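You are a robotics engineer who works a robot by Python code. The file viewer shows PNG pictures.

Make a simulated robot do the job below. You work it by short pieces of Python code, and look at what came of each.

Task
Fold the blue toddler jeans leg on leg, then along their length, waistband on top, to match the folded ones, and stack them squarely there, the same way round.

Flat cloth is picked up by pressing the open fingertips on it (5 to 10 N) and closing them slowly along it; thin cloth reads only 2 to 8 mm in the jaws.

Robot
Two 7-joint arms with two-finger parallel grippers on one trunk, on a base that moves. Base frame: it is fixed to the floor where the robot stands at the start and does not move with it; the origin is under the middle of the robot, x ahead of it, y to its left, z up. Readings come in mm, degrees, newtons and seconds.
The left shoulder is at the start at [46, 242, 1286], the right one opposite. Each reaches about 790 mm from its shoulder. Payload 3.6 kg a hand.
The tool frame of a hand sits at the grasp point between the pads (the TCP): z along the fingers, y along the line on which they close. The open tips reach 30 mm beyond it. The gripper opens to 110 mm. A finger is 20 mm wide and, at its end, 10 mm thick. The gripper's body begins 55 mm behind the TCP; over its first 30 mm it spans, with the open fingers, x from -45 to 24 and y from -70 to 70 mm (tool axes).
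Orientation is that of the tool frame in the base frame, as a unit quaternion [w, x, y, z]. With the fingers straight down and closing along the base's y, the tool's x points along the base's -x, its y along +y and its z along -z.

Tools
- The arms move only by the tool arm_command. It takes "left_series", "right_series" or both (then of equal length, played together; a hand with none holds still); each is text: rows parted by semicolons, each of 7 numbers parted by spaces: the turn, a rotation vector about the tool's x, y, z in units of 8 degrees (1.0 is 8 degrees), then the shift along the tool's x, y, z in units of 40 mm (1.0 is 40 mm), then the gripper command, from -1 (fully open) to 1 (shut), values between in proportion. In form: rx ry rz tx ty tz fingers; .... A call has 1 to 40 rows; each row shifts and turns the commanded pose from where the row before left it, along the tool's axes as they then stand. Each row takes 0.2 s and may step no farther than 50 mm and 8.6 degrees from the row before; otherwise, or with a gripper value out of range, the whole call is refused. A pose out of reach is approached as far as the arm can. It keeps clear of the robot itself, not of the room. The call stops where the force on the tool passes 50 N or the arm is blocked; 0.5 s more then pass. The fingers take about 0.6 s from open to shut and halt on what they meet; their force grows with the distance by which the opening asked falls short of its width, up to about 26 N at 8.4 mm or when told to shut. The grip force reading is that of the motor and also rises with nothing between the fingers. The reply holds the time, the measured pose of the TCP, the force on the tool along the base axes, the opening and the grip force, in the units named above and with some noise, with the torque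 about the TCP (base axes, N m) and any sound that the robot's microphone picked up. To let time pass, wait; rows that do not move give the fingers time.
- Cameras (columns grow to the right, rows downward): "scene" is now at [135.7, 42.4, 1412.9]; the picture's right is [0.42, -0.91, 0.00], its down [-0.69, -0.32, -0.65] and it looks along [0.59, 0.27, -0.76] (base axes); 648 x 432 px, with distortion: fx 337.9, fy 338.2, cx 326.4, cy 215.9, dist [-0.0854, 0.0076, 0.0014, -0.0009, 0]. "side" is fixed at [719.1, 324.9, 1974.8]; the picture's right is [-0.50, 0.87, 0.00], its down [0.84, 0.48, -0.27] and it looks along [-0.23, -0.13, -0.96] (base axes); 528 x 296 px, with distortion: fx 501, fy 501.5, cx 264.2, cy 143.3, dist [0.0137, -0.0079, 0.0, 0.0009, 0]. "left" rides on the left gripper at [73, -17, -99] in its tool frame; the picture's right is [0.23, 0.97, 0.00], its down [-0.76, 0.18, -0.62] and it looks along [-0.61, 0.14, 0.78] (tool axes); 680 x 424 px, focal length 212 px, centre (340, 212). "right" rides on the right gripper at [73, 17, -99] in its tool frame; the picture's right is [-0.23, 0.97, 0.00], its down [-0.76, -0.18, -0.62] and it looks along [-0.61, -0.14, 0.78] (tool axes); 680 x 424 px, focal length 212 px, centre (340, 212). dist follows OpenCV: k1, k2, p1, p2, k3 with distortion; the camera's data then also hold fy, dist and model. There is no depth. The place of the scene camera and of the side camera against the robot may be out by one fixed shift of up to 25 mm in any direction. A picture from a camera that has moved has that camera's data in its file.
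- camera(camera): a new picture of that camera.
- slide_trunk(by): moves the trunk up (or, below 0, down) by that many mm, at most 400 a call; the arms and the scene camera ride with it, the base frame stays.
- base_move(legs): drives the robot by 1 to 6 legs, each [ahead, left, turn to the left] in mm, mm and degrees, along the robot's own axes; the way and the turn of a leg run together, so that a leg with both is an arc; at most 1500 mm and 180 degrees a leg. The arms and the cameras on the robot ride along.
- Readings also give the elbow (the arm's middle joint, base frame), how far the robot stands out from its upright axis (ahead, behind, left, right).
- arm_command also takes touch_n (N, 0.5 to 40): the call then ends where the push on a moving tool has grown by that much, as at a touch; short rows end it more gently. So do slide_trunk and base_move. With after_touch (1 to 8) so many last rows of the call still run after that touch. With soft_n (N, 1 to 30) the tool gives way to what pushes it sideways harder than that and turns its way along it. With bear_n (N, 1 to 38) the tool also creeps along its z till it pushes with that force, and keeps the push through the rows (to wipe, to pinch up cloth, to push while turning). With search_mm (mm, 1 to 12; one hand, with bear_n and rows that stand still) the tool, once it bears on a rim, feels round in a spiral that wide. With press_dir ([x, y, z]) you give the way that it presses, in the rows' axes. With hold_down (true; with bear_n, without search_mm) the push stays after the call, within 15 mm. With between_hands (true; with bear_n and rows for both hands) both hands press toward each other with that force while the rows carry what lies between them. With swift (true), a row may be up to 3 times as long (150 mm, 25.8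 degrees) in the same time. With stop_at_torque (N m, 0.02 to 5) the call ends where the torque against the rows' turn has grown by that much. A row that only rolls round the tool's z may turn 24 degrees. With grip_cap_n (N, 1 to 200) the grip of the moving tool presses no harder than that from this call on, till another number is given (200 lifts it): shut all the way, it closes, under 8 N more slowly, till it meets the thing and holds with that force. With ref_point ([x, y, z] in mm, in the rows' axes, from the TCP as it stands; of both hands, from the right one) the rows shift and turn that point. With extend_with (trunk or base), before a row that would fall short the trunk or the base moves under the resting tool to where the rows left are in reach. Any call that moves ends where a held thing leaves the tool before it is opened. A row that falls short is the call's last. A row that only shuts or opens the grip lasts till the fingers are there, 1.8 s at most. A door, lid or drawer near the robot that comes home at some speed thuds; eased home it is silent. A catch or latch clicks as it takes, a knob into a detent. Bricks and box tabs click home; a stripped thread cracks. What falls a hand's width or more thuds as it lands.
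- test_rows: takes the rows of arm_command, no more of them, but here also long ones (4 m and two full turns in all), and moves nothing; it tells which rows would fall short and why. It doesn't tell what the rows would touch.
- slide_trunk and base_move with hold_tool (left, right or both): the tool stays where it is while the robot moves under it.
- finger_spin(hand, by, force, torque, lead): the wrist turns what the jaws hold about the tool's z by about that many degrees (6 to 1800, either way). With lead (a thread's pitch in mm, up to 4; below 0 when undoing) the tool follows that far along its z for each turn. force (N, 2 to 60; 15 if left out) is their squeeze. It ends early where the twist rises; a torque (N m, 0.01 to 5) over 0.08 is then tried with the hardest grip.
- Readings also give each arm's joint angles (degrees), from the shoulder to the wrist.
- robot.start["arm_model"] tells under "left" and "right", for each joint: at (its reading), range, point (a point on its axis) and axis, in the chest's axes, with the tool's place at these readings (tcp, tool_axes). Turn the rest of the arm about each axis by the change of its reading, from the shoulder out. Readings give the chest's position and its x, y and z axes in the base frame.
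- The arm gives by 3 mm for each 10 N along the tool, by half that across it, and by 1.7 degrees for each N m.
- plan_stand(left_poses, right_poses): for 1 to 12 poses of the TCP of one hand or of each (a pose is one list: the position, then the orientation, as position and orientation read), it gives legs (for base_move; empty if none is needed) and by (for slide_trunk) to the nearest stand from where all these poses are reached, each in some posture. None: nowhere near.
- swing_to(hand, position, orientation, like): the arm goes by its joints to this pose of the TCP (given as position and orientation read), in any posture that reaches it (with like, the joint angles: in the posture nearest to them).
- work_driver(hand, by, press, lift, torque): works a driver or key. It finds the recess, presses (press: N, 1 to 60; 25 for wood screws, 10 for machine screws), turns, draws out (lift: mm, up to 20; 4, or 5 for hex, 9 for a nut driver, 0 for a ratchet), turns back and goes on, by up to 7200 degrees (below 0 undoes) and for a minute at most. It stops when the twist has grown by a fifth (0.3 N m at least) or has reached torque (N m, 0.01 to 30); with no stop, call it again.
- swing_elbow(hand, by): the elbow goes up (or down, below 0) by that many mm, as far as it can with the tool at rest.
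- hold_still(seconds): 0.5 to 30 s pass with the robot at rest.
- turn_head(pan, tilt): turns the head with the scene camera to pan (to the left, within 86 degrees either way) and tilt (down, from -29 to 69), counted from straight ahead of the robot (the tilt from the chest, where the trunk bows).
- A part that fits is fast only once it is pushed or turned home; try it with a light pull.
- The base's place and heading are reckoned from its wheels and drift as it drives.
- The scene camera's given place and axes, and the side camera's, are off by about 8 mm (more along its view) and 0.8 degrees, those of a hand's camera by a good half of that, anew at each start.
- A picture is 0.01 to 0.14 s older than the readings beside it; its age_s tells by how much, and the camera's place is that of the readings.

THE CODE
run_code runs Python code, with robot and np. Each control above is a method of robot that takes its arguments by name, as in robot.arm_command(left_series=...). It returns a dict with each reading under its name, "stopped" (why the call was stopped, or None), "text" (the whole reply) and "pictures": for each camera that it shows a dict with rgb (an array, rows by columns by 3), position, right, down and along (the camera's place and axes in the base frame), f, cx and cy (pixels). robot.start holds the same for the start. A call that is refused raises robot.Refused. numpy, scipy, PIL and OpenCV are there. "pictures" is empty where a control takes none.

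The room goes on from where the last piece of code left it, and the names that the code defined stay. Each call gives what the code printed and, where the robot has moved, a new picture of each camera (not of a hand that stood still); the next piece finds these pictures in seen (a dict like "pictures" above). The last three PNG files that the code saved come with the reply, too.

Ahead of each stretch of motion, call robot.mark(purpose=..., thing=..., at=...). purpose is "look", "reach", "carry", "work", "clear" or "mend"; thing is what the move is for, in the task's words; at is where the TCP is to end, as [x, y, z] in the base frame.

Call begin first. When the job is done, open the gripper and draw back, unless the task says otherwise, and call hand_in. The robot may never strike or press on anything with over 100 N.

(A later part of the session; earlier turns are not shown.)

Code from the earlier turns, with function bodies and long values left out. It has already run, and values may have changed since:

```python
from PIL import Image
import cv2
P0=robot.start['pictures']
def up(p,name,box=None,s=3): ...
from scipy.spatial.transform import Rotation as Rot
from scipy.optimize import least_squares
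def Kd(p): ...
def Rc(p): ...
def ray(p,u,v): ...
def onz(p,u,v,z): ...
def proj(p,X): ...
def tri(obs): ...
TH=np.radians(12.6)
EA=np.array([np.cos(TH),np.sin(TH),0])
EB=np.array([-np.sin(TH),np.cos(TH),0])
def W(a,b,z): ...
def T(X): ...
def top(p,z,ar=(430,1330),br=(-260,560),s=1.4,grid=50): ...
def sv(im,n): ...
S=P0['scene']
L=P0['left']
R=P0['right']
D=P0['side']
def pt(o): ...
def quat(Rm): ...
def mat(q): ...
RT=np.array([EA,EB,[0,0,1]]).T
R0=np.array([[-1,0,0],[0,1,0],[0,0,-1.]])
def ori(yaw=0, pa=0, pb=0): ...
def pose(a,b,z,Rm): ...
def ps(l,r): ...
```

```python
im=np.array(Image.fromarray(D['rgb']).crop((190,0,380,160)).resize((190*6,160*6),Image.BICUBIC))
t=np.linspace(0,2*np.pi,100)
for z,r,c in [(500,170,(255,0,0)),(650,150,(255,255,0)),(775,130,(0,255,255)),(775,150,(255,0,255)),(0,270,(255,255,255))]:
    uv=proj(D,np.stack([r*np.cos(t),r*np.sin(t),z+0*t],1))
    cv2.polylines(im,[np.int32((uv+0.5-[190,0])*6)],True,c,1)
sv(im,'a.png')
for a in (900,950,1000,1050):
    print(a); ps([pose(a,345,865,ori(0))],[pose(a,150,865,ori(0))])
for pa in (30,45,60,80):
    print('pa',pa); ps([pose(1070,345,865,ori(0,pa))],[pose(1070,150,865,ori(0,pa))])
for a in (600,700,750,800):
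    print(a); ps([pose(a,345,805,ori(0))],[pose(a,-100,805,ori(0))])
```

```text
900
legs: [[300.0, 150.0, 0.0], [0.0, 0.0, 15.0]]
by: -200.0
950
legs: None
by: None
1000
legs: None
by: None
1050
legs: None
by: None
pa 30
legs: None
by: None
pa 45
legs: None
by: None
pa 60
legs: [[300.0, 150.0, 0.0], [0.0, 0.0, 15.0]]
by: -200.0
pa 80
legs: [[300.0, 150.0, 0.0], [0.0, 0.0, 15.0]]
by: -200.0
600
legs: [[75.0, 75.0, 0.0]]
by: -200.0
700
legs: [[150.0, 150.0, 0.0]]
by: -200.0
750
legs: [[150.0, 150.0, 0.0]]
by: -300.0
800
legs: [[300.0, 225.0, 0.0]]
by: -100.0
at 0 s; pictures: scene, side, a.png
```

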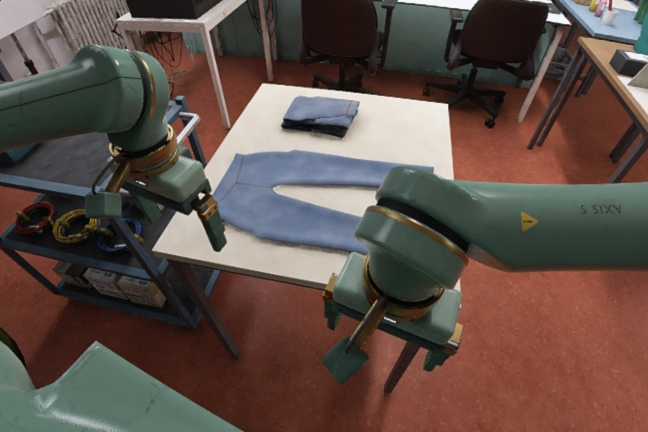

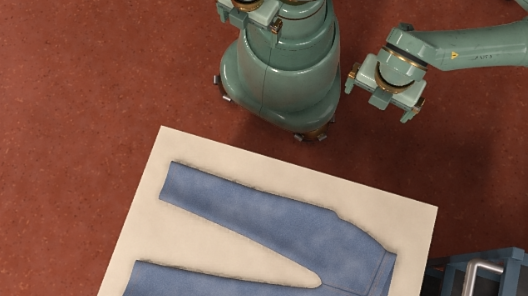

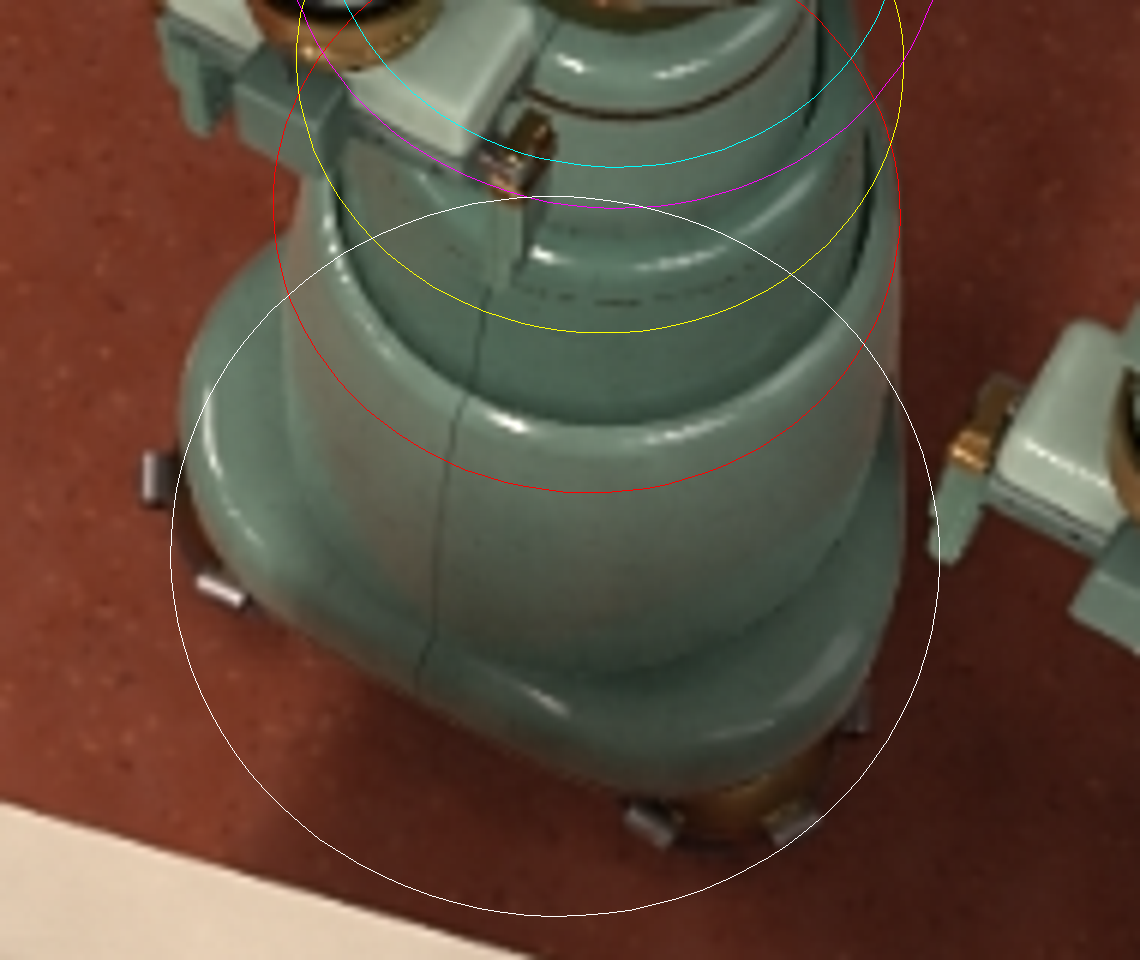

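```python
up(S,'a.png',(0,80,260,370),5)
up(L,'b.png',(370,80,680,380),4)
print('leg feet')
for p,u,v in [(S,236,357),(S,387,391),(L,253,94),(L,381,95),(R,335,122),(R,461,59)]: print(np.round(T(onz(p,u,v,0))))
print('cart')
pt([(S,198,117),(D,470,264)])
for p,u,v in [(S,193,329),(L,420,110)]: print(np.round(T(onz(p,u,v,0))))
AM=robot.start['arm_model']
def fk(hand,q):
    m=AM[hand]; Rm=np.eye(3); t=np.zeros(3); pts=[]
    for i in range(7):
        ax=np.array(m['axis'][i]); ax=ax/np.linalg.norm(ax); p=np.array(m['point'][i])
        pts.append(Rm@p+t)
        Ri=Rot.from_rotvec(ax*np.radians(q[i]-m['at'][i])).as_matrix()
        t=Rm@(p-Ri@p)+t; Rm=Rm@Ri
    return Rm@np.array(m['tcp'])+t, Rm@np.array(m['tool_axes']).T, np.array(pts)
def ik(hand,X,Rm,q0,cp,cR,w=0.02):
    x=cR.T@(np.array(X)-cp); r=cR.T@Rm
    rg=np.array(AM[hand]['range']); q0=np.clip(q0,rg[:,0]+2.1,rg[:,1]-2.1)
    def f(q):
        p,o,_=fk(hand,q)
        return np.r_[p-x,np.degrees(Rot.from_matrix(o@r.T).as_rotvec())*3,w*(q-q0)]
    s=least_squares(f,q0,bounds=(rg[:,0]+2,rg[:,1]-2),max_nfev=60)
    pts=fk(hand,s.x)[2]@cR.T+cp
    return s.x,np.linalg.norm(s.fun[:3]),np.linalg.norm(s.fun[3:6])/3,pts
st=robot.start
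cp=np.array(st['chest position']);cR=np.array(st['chest axes']).T
for h in ('left','right'):
    p,o,_=fk(h,st[h+'_joint angles']); print(cR@p+cp,quat(cR@o))
```

```text
leg feet
[505. 471.  -0.]
[ 505. -151.    0.]
[ 504. -152.    0.]
[502. 473.   0.]
[ 488. -161.    0.]
[490. 449.   0.]
cart
[ 654.  446. 1049.] [array([-29. ,  -5.8]), array([-33.7,   3.1])]
[575. 699.   0.]
[568. 682.   0.]
[ 307.29087851  338.89081912 1070.66107728] [0.0017299834454225884, -0.0021095862711913702, 0.9999895638582452, 0.0036645569499653514]
[ 282.55115143   33.69319517 1038.08293995] [5.784840037094539e-05, -0.0016058448993638097, 0.9999950806578144, -0.002693803239459971]
at 0 s; pictures: a.png, b.png
```

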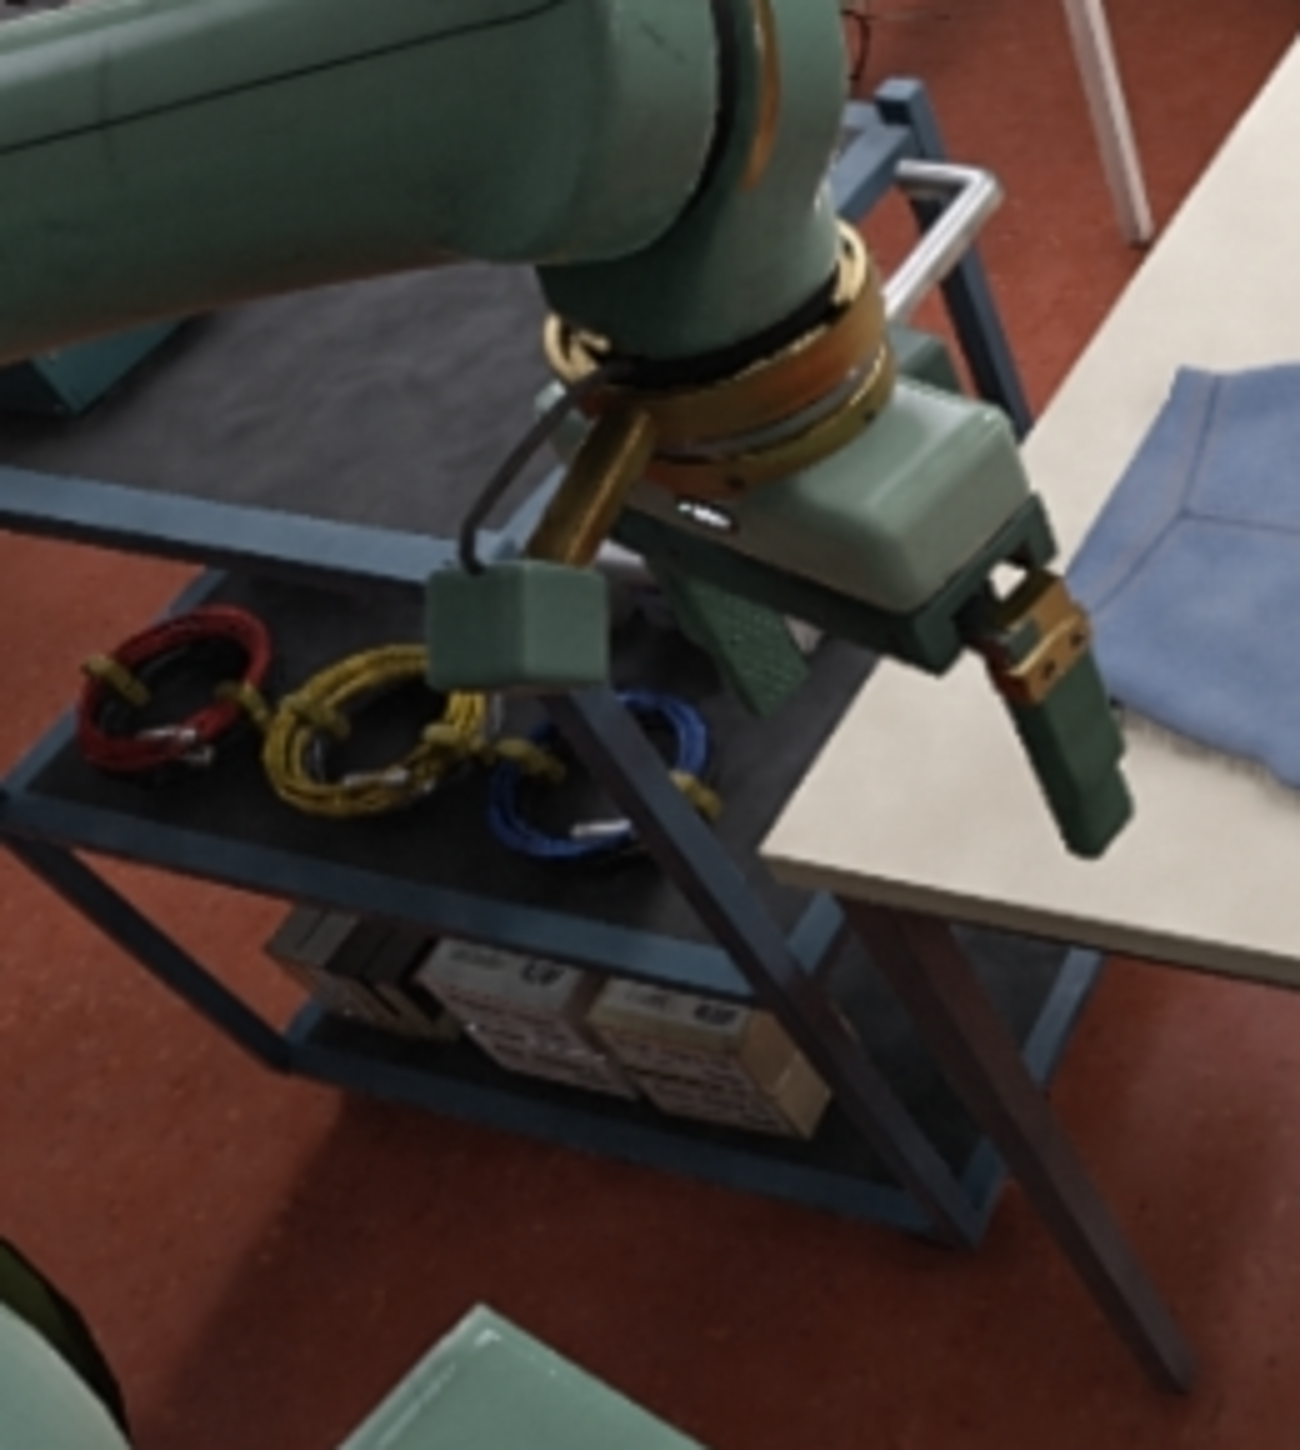

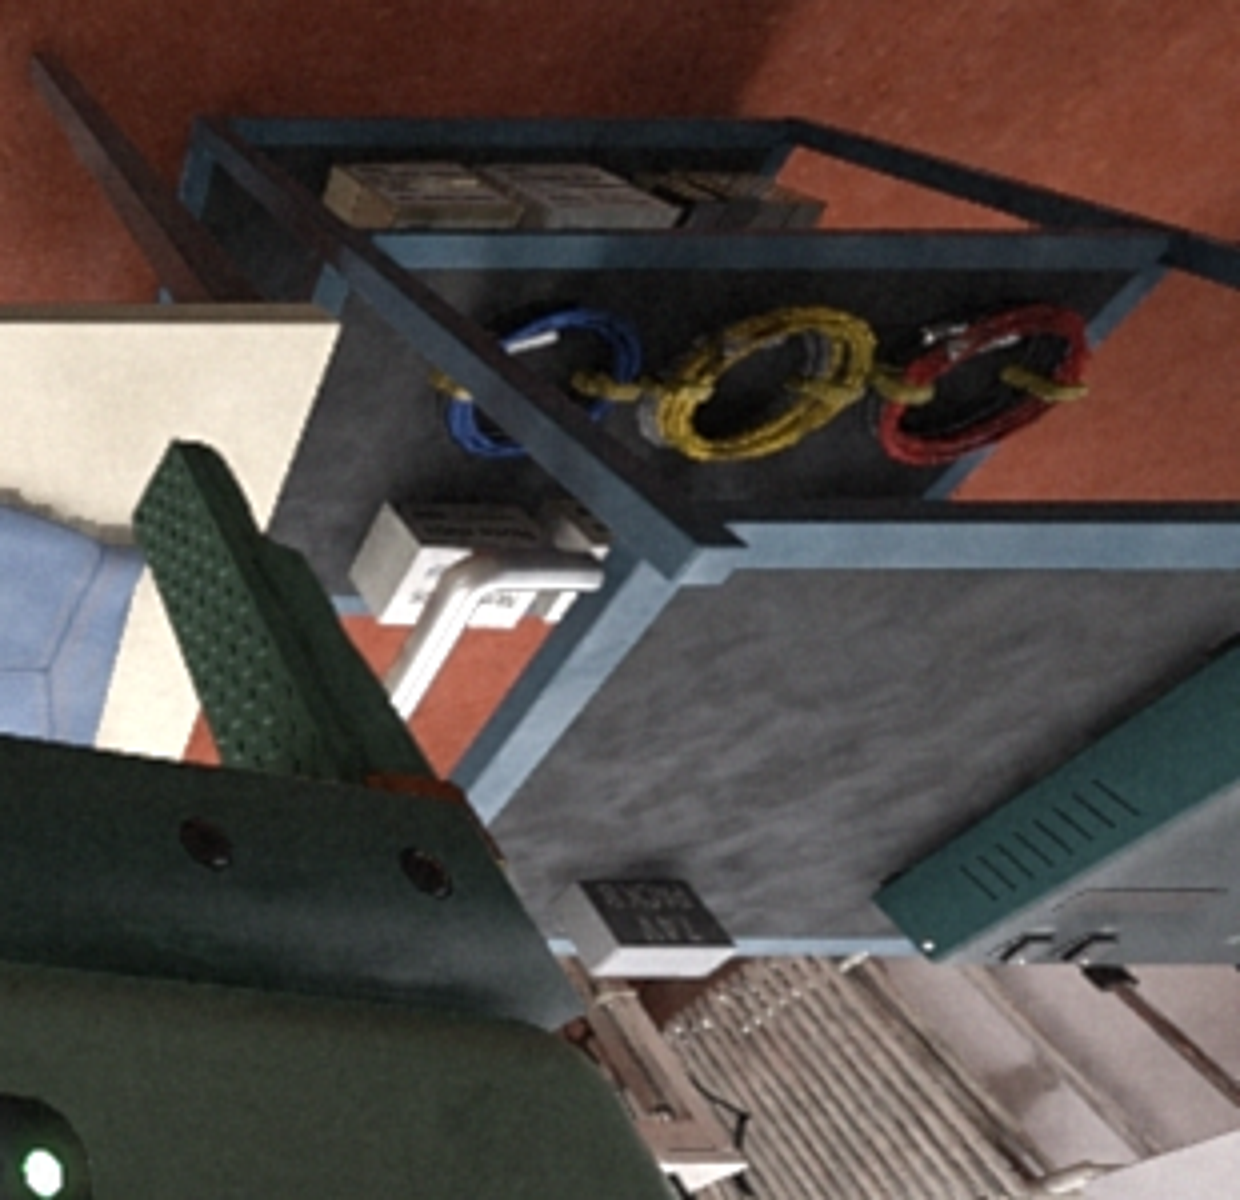

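```python
pt([(L,487,223),(D,471,264)]); pt([(L,544,221),(D,517,252)])
def chest(a,b,dz,bow=4.16,hd=0):
    Rh=RT@Rot.from_euler('z',hd,degrees=True).as_matrix()
    Rb=Rot.from_euler('y',bow,degrees=True).as_matrix()
    return W(a,b,922+dz)+Rh@Rb@np.array([0,0,366.]),Rh@Rb
def path_ik(h,wps,ch,q,n=8,v=True):
    X0,Ra=wps[0]
    for X1,Rb in wps[1:]:
        rv=Rot.from_matrix(Ra.T@Rb).as_rotvec(); worst=0
        for s in np.linspace(0,1,n+1)[1:]:
            q,e,er,pts=ik(h,X0+(X1-X0)*s,Ra@Rot.from_rotvec(rv*s).as_matrix(),q,*ch); worst=max(worst,e+er)
        if v: print(h,np.round(T(X1)),np.round(q),'err',round(worst,1),'elbow',np.round(T(pts[3])),'wrist',np.round(T(pts[5])))
        X0,Ra=X1,Rb
    return q
ch=chest(325,155,-150)
for h in ('left','right'):
    q=np.array(st[h+'_joint angles']); p,o,_=fk(h,q); w0=(ch[1]@p+ch[0],ch[1]@o)
    b=350 if h=='left' else -70
    for yaw in (90,-90):
        print('yaw',yaw)
        path_ik(h,[w0,(W(890,b,860),ori(yaw,5)),(W(890,b,805),ori(yaw,5)),(W(740,b,960),ori(yaw,20)),(W(585,b,820),ori(yaw,40))],ch,q)
```

```text
[597. 583. 833.] [array([ 0.6, -0.1]), array([-0.5,  0.1])]
[553. 652. 875.] [array([ 4. , -0.4]), array([-2.5,  0.9])]
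yaw 90
left [890. 350. 860.] [  67.   27.  -60.   75.   98. -117.  169.] err 0.0 elbow [ 636.  513. 1017.] wrist [ 873.  350. 1049.]
left [890. 350. 805.] [  62.   25.  -60.   70.   90. -109.  162.] err 0.0 elbow [628. 504. 993.] wrist [873. 350. 994.]
left [740. 350. 960.] [ 141.   36. -145.  124.  113.  -52.  170.] err 19.0 elbow [ 568.  566. 1311.] wrist [ 704.  367. 1150.]
left [585. 350. 820.] [-40. -10. -16. 142. -10. -64. 114.] err 54.9 elbow [178. 337. 896.] wrist [466. 316. 917.]
yaw -90
left [890. 350. 860.] [  58.   19.  -40.   75.   91. -132.  -10.] err 0.0 elbow [626. 481. 975.] wrist [ 873.  350. 1049.]
left [890. 350. 805.] [  53.   18.  -41.   70.   80. -121.  -19.] err 0.0 elbow [615. 474. 955.] wrist [873. 350. 994.]
left [740. 350. 960.] [  61.   44.  -51.  130.  113. -140.   32.] err 0.0 elbow [ 582.  598. 1021.] wrist [ 675.  350. 1138.]
left [585. 350. 820.] [-34.   7. -24. 142. -11. -76. -43.] err 54.9 elbow [201. 424. 874.] wrist [466. 316. 917.]
yaw 90
right [890. -70. 860.] [ 114.   29. -145.  102. -136.   39. -170.] err 58.5 elbow [ 643. -224. 1210.] wrist [ 772.  -64. 1007.]
right [890. -70. 805.] [ 107.   28. -145.   96. -138.   35. -170.] err 57.6 elbow [ 653. -218. 1174.] wrist [779. -70. 958.]
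right [740. -70. 960.] [ 138.   34. -145.  138. -137.   63. -170.] err 49.0 elbow [ 580. -248. 1305.] wrist [ 635.  -37. 1115.]
right [585. -70. 820.] [ 106.   15. -145.  142. -162.   95. -156.] err 66.1 elbow [ 675. -152. 1175.] wrist [541.  13. 979.]
yaw -90
right [890. -70. 860.] [  83.   34.  -88.   76. -130.   96.  -77.] err 0.0 elbow [ 640. -238. 1084.] wrist [ 873.  -70. 1049.]
right [890. -70. 805.] [  77.   32.  -87.   71. -131.   90.  -76.] err 0.0 elbow [ 639. -228. 1055.] wrist [873. -70. 994.]
right [740. -70. 960.] [  89.   58.  -84.  131. -143.  106.  -51.] err 0.0 elbow [ 561. -336. 1123.] wrist [ 675.  -70. 1139.]
right [585. -70. 820.] [ 106.   15. -145.  142. -162.   95.   24.] err 66.1 elbow [ 675. -153. 1175.] wrist [541.  13. 979.]
at 0 s; pictures: none, as the robot has not moved
```

```python
for u,v in [(168,555),(255,708),(745,985),(935,985),(1012,830),(490,810)]:
    print(np.round(onz(D,190+u/7,v/7,75)))
# trunk ring fit
def ringfit(px):
    def f(x):
        P=np.array([onz(D,190+u/7,v/7,x[0]) for u,v in px]); return np.hypot(P[:,0]-x[2],P[:,1]-x[3])-x[1]
    s=least_squares(lambda x:np.r_[f(x),0.05*x[2:]],[700,130,0,0]); print(np.round(s.x),np.round(s.fun,1))
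ringfit([(395,240),(440,370),(550,458),(700,495),(860,465),(975,350),(1012,200)])
ringfit([(620,108),(740,135),(850,110),(920,50),(945,5)])
for q4 in (144,140,2): 
    pts=fk('left',[0,0,0,q4,0,0,0])[2]; print(q4,np.linalg.norm(pts[5]-pts[1]))
for dz in (-60,-110):
  ch=chest(315,150,dz); print('dz',dz)
  for h in ('left','right'):
    q=np.array(st[h+'_joint angles']); p,o,_=fk(h,q); w0=(ch[1]@p+ch[0],ch[1]@o)
    b=345 if h=='left' else -85
    yaw=-90
    path_ik(h,[w0,(W(885,b,850),ori(yaw,0)),(W(885,b,805),ori(yaw,0)),(W(740,b,950),ori(yaw,15)),(W(610,b,820),ori(yaw,35))],ch,q)
```

```text
[ 123. -252.   75.]
[ 180. -159.   75.]
[185. 166.  75.]
[132. 259.  75.]
[ 29. 254.  75.]
[166. -11.  75.]
[530. 141.   1.  10.] [-0.7  1.6 -0.8 -1.3  1.9 -0.9  0.2  0.   0.5]
[746.  89.  -4.   9.] [ 0.2 -0.5  0.5 -0.  -0.1 -0.2  0.5]
144 241.89711630894695
140 260.93551702269184
2 600.9608089503454
dz -60
left [885. 345. 850.] [  57.   15.  -48.   56.   80. -111.  -28.] err 0.0 elbow [ 617.  454. 1056.] wrist [ 885.  345. 1040.]
left [885. 345. 805.] [  56.   12.  -49.   46.   74. -100.  -36.] err 0.0 elbow [ 616.  437. 1050.] wrist [885. 345. 995.]
left [740. 345. 950.] [  47.   42.  -52.  121.   93. -126.   14.] err 0.0 elbow [ 543.  581. 1055.] wrist [ 691.  345. 1133.]
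left [610. 345. 820.] [ 14.  51. -68. 134.  20. -94.  16.] err 0.0 elbow [ 408.  616. 1013.] wrist [501. 345. 976.]
right [885. -85. 850.] [  74.   26.  -88.   57. -127.   88.  -84.] err 0.0 elbow [ 636. -205. 1125.] wrist [ 885.  -85. 1040.]
right [885. -85. 805.] [  69.   22.  -88.   48. -126.   82.  -86.] err 0.0 elbow [ 634. -182. 1101.] wrist [885. -85. 995.]
right [740. -85. 950.] [  76.   56.  -88.  122. -147.   94.  -50.] err 0.0 elbow [ 549. -335. 1167.] wrist [ 691.  -85. 1134.]
right [610. -85. 820.] [  97.   41. -145.  129. -162.   65.    4.] err 45.5 elbow [ 607. -285. 1213.] wrist [ 588.  -76. 1015.]
dz -110
left [885. 345. 850.] [  58.   16.  -44.   63.   86. -123.  -20.] err 0.0 elbow [ 621.  461. 1015.] wrist [ 885.  345. 1040.]
left [885. 345. 805.] [  56.   15.  -45.   57.   79. -113.  -27.] err 0.0 elbow [ 616.  451. 1004.] wrist [885. 345. 995.]
left [740. 345. 950.] [  55.   42.  -52.  124.  106. -135.   23.] err 0.0 elbow [ 563.  584. 1033.] wrist [ 691.  345. 1133.]
left [610. 345. 820.] [  10.   50.  -58.  142.   29. -105.   13.] err 4.6 elbow [399. 614. 958.] wrist [502. 344. 973.]
right [885. -85. 850.] [  79.   30.  -89.   63. -127.   94.  -84.] err 0.0 elbow [ 637. -221. 1102.] wrist [ 885.  -85. 1040.]
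right [885. -85. 805.] [  74.   27.  -89.   57. -127.   88.  -84.] err 0.0 elbow [ 636. -207. 1078.] wrist [885. -85. 995.]
right [740. -85. 950.] [  84.   57.  -86.  124. -142.  100.  -53.] err 0.0 elbow [ 551. -339. 1142.] wrist [ 691.  -85. 1134.]
right [610. -85. 820.] [ 105.   47. -145.  138. -162.   70.    0.] err 41.1 elbow [ 587. -309. 1194.] wrist [ 575.  -82. 1015.]
at 0 s; pictures: none, as the robot has not moved
```

```python
last={}
def keep(o):
    for k,v in o.items():
        if k not in('pictures','text'): last[k]=v
    return o
keep(robot.start)
def cur(h): return np.array(last[h+'_position'],float),mat(last[h+'_orientation'])
def rep(o=None):
    if o is not None and o.get('stopped'): print('STOPPED',o['stopped'])
    for h in ('left','right'):
        X,Rm=cur(h); print(h,np.round(T(X),1),'z-axis',np.round(RT.T@Rm[:,2],2),'y-axis',np.round(RT.T@Rm[:,1],2),'F',np.round(T(last[h+'_ft_force']),1),'w',last[h+'_width'],'g',last[h+'_grip_force'],'q',np.round(last[h+'_joint angles']))
tg=W(315,150,0)[:2]-np.array([-1,1]); th=TH+np.radians(0.1)
V=np.array([[np.sin(th),-(1-np.cos(th))],[1-np.cos(th),np.sin(th)]])/th
leg=np.linalg.solve(V,tg); print(leg)
robot.mark(purpose='reach',thing='blue toddler jeans',at=[float(x) for x in W(885,345,850)])
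o=keep(robot.base_move(legs=[[float(leg[0]),float(leg[1]),float(np.degrees(th))]])); print(o['text'])
if not o['stopped']:
    o=keep(robot.slide_trunk(by=-70)); print(o['text'])
    o=keep(robot.turn_head(pan=0,tilt=54)); print(o['text'])
rep()
```

```text
[298.29125227 182.67077581]
time: 3.6
left_position: [500.0, 607.0, 1070.2]
left_orientation: [0.001, -0.11, 0.994, 0.003]
left_ft_force: [-0.1, 0.1, -0.1]
left_ft_torque: [-0.01, -0.01, -0.01]
left_width: 109.8
left_grip_force: 0.1
left_joint angles: [41.3, 80.2, -39.6, 136.2, 121.3, -115.8, 90.7]
left_elbow: [258.9, 765.1, 1242.9]
right_position: [541.3, 303.9, 1037.6]
right_orientation: [0.0, -0.11, 0.994, -0.003]
right_ft_force: [-0.1, 0.3, 0.1]
right_ft_torque: [-0.03, -0.01, 0.0]
right_width: 109.8
right_grip_force: 0.1
right_joint angles: [90.0, 5.5, -97.9, 115.8, -129.0, 102.1, -100.9]
right_elbow: [675.0, 49.1, 1260.0]
trunk travel left (down, up): [-401.0, 362.0]
robot x, y, heading: [271.4, 206.2, 12.4]
stands out: [420.0, 320.0, 620.0, 310.0]
chest position: [297.9, 215.7, 1287.5]
chest axes: [[0.9739, 0.2149, -0.0726], [-0.2156, 0.9765, -0.0011], [0.0706, 0.0167, 0.9974]]
head pan, tilt: [24.7, 49.2]
time: 5.0
left_position: [499.0, 605.3, 1001.3]
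left_orientation: [0.002, -0.11, 0.994, 0.004]
left_ft_force: [-0.2, -0.1, 0.0]
left_ft_torque: [0.01, -0.02, 0.0]
left_width: 109.8
left_grip_force: 0.0
left_joint angles: [44.4, 84.5, -41.5, 139.8, 119.6, -110.8, 89.4]
left_elbow: [261.9, 769.9, 1190.0]
right_position: [544.4, 303.7, 959.3]
right_orientation: [-0.019, -0.109, 0.994, -0.005]
right_ft_force: [-0.2, 0.4, -0.1]
right_ft_torque: [-0.04, -0.02, 0.0]
right_width: 109.8
right_grip_force: 0.0
right_joint angles: [97.5, 4.0, -103.3, 116.4, -120.8, 92.4, -95.1]
right_elbow: [691.1, 60.0, 1212.1]
trunk travel left (down, up): [-331.0, 432.0]
robot x, y, heading: [271.1, 206.0, 12.4]
stands out: [440.0, 320.0, 620.0, 310.0]
chest position: [314.3, 218.0, 1218.2]
chest axes: [[0.9694, 0.2138, -0.1203], [-0.2154, 0.9765, -0.0002], [0.1175, 0.0261, 0.9927]]
head pan, tilt: [24.7, 49.2]
time: 6.3
left_position: [499.7, 605.4, 1000.5]
left_orientation: [0.001, -0.11, 0.994, 0.004]
left_ft_force: [-0.1, 0.0, -0.2]
left_ft_torque: [0.0, -0.02, 0.0]
left_width: 109.8
left_grip_force: 0.0
left_joint angles: [44.4, 84.4, -41.6, 139.7, 119.6, -110.9, 89.3]
left_elbow: [261.9, 769.9, 1190.0]
right_position: [545.1, 303.8, 958.5]
right_orientation: [-0.019, -0.109, 0.994, -0.005]
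right_ft_force: [-0.1, 0.2, 0.0]
right_ft_torque: [-0.01, -0.02, 0.0]
right_width: 109.8
right_grip_force: 0.2
right_joint angles: [97.4, 4.0, -103.3, 116.4, -120.9, 92.3, -95.1]
right_elbow: [691.1, 60.0, 1212.1]
trunk travel left (down, up): [-331.0, 432.0]
robot x, y, heading: [271.2, 206.0, 12.4]
stands out: [440.0, 320.0, 620.0, 310.0]
chest position: [315.1, 218.3, 1218.3]
chest axes: [[0.9694, 0.2137, -0.1211], [-0.2153, 0.9765, -0.0002], [0.1182, 0.0263, 0.9926]]
head pan, tilt: [-0.1, 54.0]
left [ 619.7  481.8 1000.5] z-axis [ 0.    0.01 -1.  ] y-axis [-0.    1.    0.01] F [-0.1  0.  -0.2] w 109.8 g 0.0 q [  44.   84.  -42.  140.  120. -111.   89.]
right [598.2 177.6 958.5] z-axis [-0.04 -0.01 -1.  ] y-axis [ 0.    1.   -0.01] F [-0.1  0.2  0. ] w 109.8 g 0.2 q [  97.    4. -103.  116. -121.   92.  -95.]
at 6 s; pictures: scene, right, left, side
```

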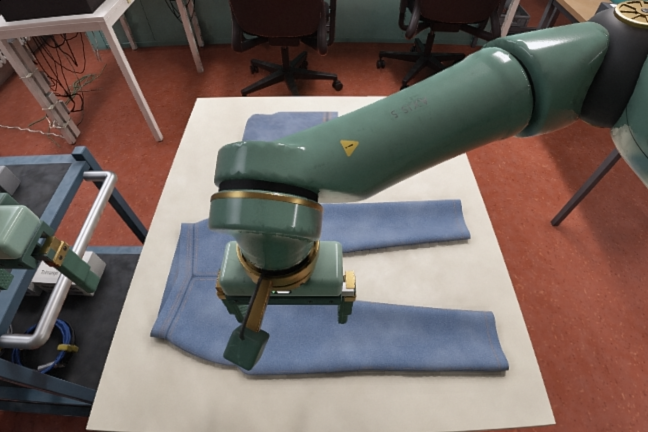

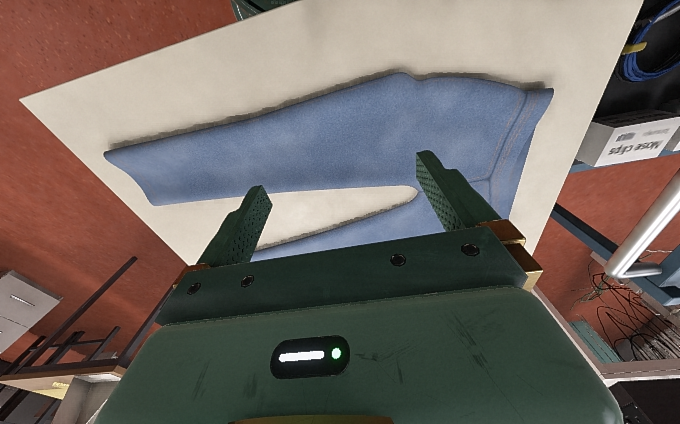

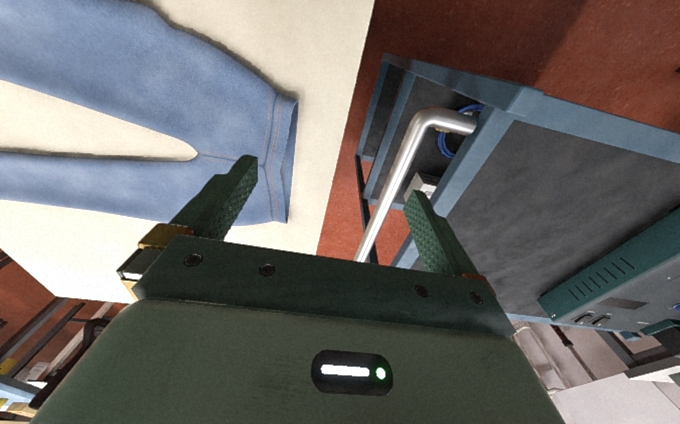

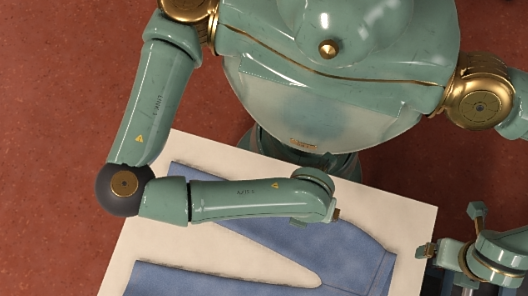

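```python
P1=dict(seen); L1=dict(last)
def gridup(p,name,box,s,step=10):
    im=np.array(Image.fromarray(p['rgb']).crop(box).resize((int((box[2]-box[0])*s),int((box[3]-box[1])*s)),Image.BICUBIC))
    sv(im,name)
sv(np.hstack([top(P1['scene'],780,(450,960),(-230,530),1.2),top(P1['side'],780,(450,960),(-230,530),1.2)]),'a.png')
sv(np.hstack([top(P1['left'],780,(450,960),(-230,530),1.2),top(P1['right'],780,(450,960),(-230,530),1.2)]),'b.png')
up(P1['scene'],'c.png',(80,80,560,432),3.5)
```

```text
at 6 s; pictures: a.png, b.png, c.png
```

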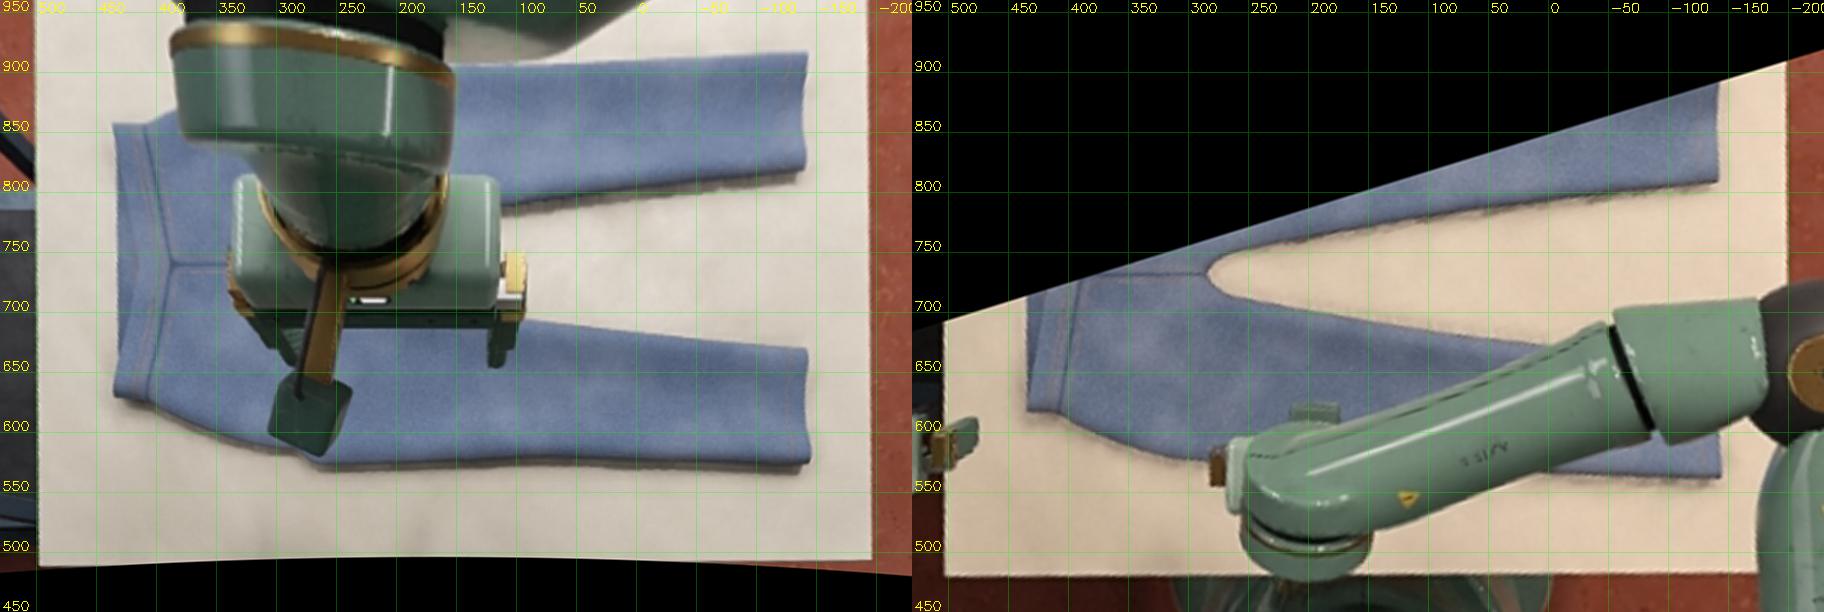

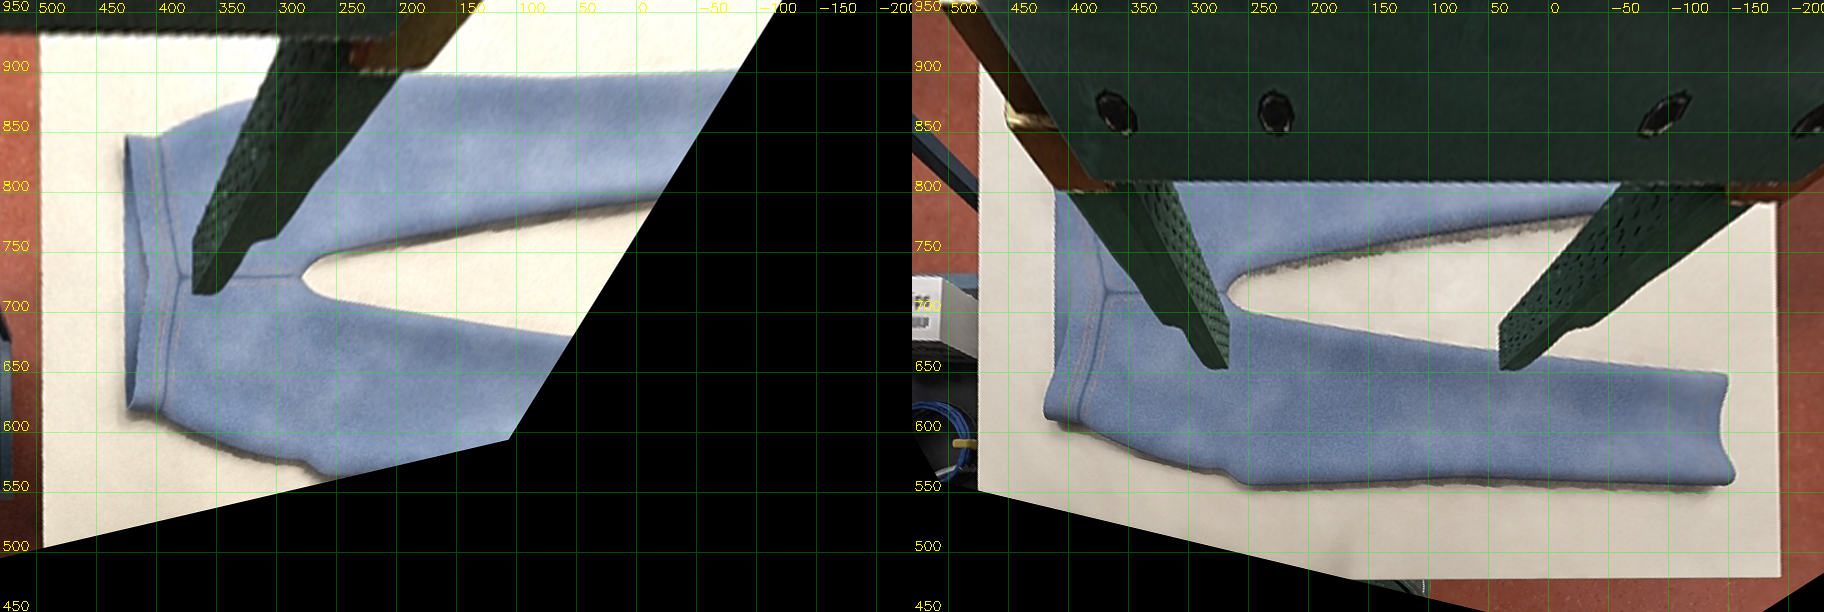

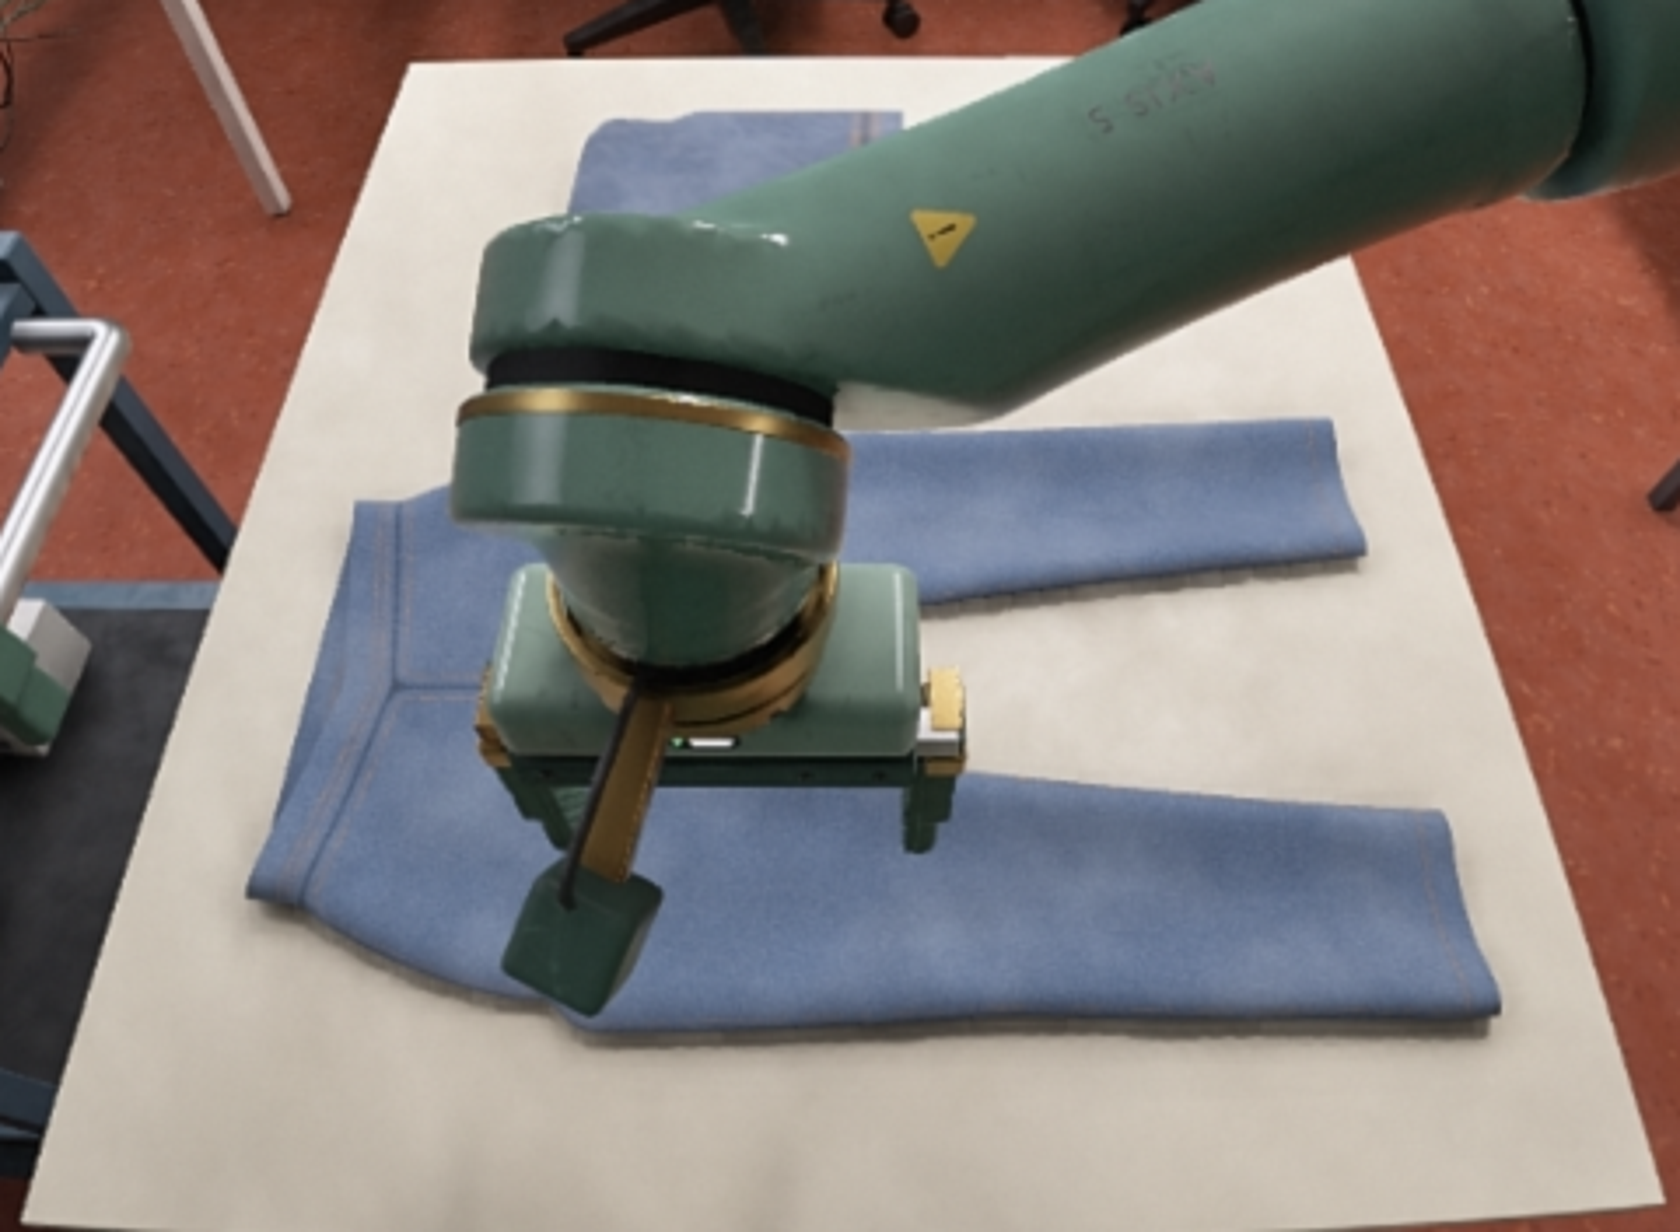

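```python
from scipy.spatial.transform import Slerp
def g_of(w): return float(np.clip(1-w/55.,-1,1))
def rows_from(X0,R0_,seq):
    out=[];X,Rm=np.array(X0,float),R0_
    for X1,R1,g in seq:
        rv=np.degrees(Rot.from_matrix(Rm.T@R1).as_rotvec())/8
        t=Rm.T@(np.array(X1)-X)/40
        out.append(' '.join(f'{v:.4f}' for v in np.r_[rv,t,g]))
        X,Rm=np.array(X1,float),R1
    return '; '.join(out)
def lin(A,B,n,ease=True,bump=0):
    (X0,Ra,g0),(X1,Rb,g1)=A,B
    rv=Rot.from_matrix(Ra.T@Rb).as_rotvec(); out=[]
    for i in range(1,n+1):
        s=i/n
        if ease: s=0.5*s+0.5*(3*s*s-2*s**3)
        out.append((X0+(X1-X0)*s+np.array([0,0,bump*np.sin(np.pi*s)]),Ra@Rot.from_rotvec(rv*s).as_matrix(),g0+(g1-g0)*s))
    return out
G={'left':-1.,'right':-1.}
def here(h): return (*cur(h),G[h])
def ser(seqs,start=None):
    return {h+'_series':rows_from(*(start[h] if start else cur(h))[:2],s) for h,s in seqs.items()}
def test(seqs):
    o=robot.test_rows(**ser(seqs)); print(o['text']); return o
CMD={}
def go(seqs,start=None,**kw):
    o=keep(robot.arm_command(**ser(seqs,start),**kw))
    for h,s in seqs.items(): G[h]=s[-1][2]; CMD[h]=s[-1]
    rep(o); return o
ZT=762
pre={'left':(W(872,345,860),ori(-90),g_of(56)),'right':(W(893,-85,860),ori(-90),g_of(56))}
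sq={h:lin(here(h),pre[h],15) for h in pre}
def arc1(h,a0,a1,b,n=14,H=135,lean=35):
    out=[]
    for i in range(1,n+1):
        s=i/n; t=np.pi*s
        out.append((W((a0+a1)/2+(a0-a1)/2*np.cos(t),b,ZT+32+20*s+H*np.sin(t)),ori(-90,lean*s),1))
    return out
full={h:sq[h]+[(W(*( (860,345) if h=='left' else (880,-85)),ZT+32),ori(-90),1)]+arc1(h,*((860,605,345) if h=='left' else (880,585,-85))) for h in pre}
test(full)
```

```text
left hand would fall short: row 26, 27, 28 (row 26: joint 4 at its end (1 is at the shoulder); short by 4.0 mm and 0.0 degrees; another posture of the arm reaches the last pose; with extend_with the robot looks for a place from which the rows are in reach)
right hand would fall short: row 26, 27, 28, 29, 30 (row 26: joint 4, 5 at its end (1 is at the shoulder); short by 22.0 mm and 2.0 degrees; another posture of the arm reaches the last pose; with extend_with the robot looks for a place from which the rows are in reach)
at 6 s; pictures: scene, side
```

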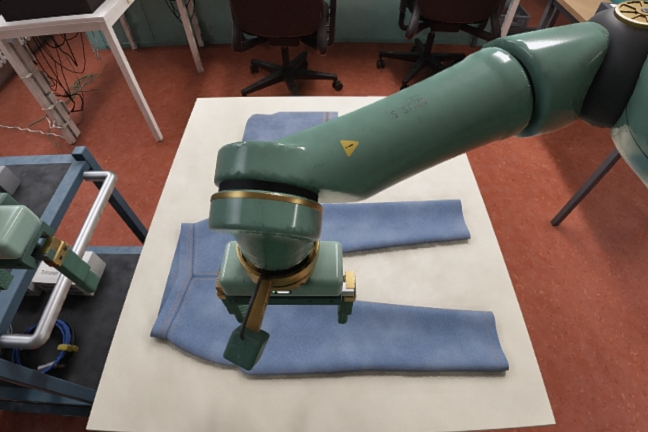

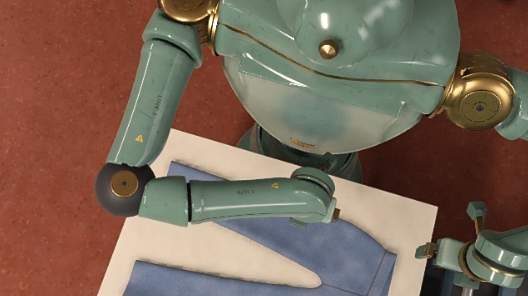

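```python
robot.mark(purpose='reach',thing='far leg of the blue toddler jeans',at=[float(x) for x in W(868,345,795)])
o=go(sq)
```

```text
left [872.  344.3 860.2] z-axis [ 0.  0. -1.] y-axis [ 1. -0.  0.] F [-0.1  0.1 -0.2] w 55.9 g 0.1 q [  55.   20.  -45.   70.   85. -121.  -18.]
right [893.  -85.4 860.1] z-axis [-0.  0. -1.] y-axis [ 1. -0. -0.] F [-0.3  0.1 -0.1] w 55.1 g 0.1 q [  85.   28. -101.   62. -116.   83.  -78.]
at 10 s; pictures: scene, right, left, side
```

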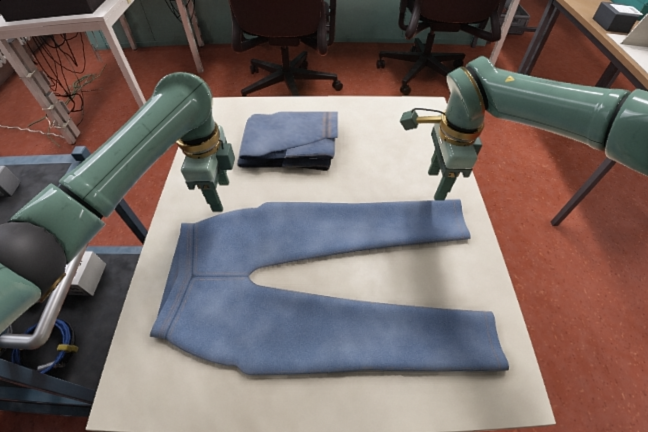

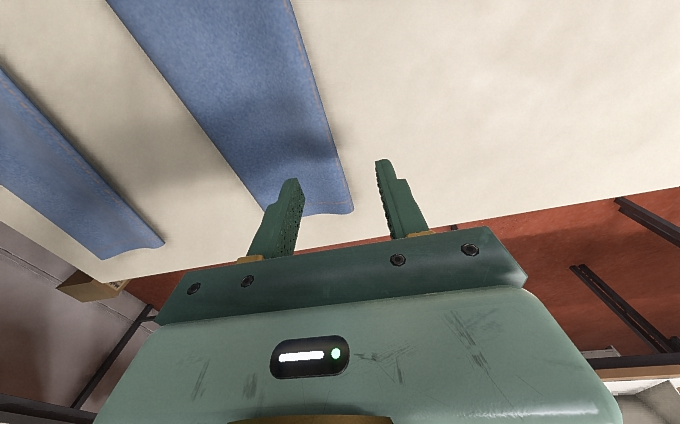

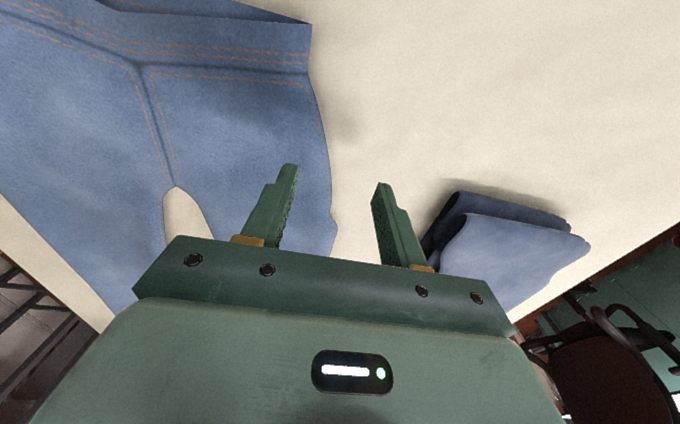

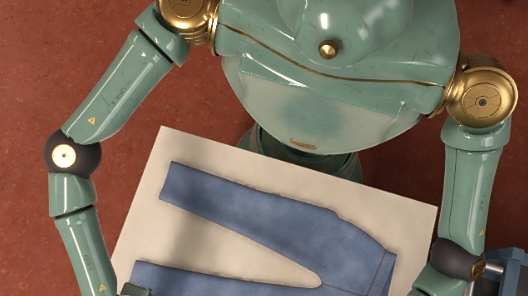

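```python
P2=dict(seen); L2=dict(last)
def avg(cam,n=6):
    ps_=[robot.camera(camera=cam)['pictures'][cam] for i in range(n)]
    p=dict(ps_[-1]); p['rgb']=np.mean([x['rgb'].astype(float) for x in ps_],0).round().astype(np.uint8); return p
for c in ('scene','left','right'): P2[c]=avg(c,5)
up(P2['scene'],'a.png',(225,100,355,185),12)
up(P2['left'],'b.png',(400,160,610,330),7)
sv(np.hstack([top(P2['left'],775,(700,1000),(200,480),3),top(P2['right'],775,(700,1000),(-220,60),3)]),'c.png')
```

```text
at 10 s; pictures: a.png, b.png, c.png
```

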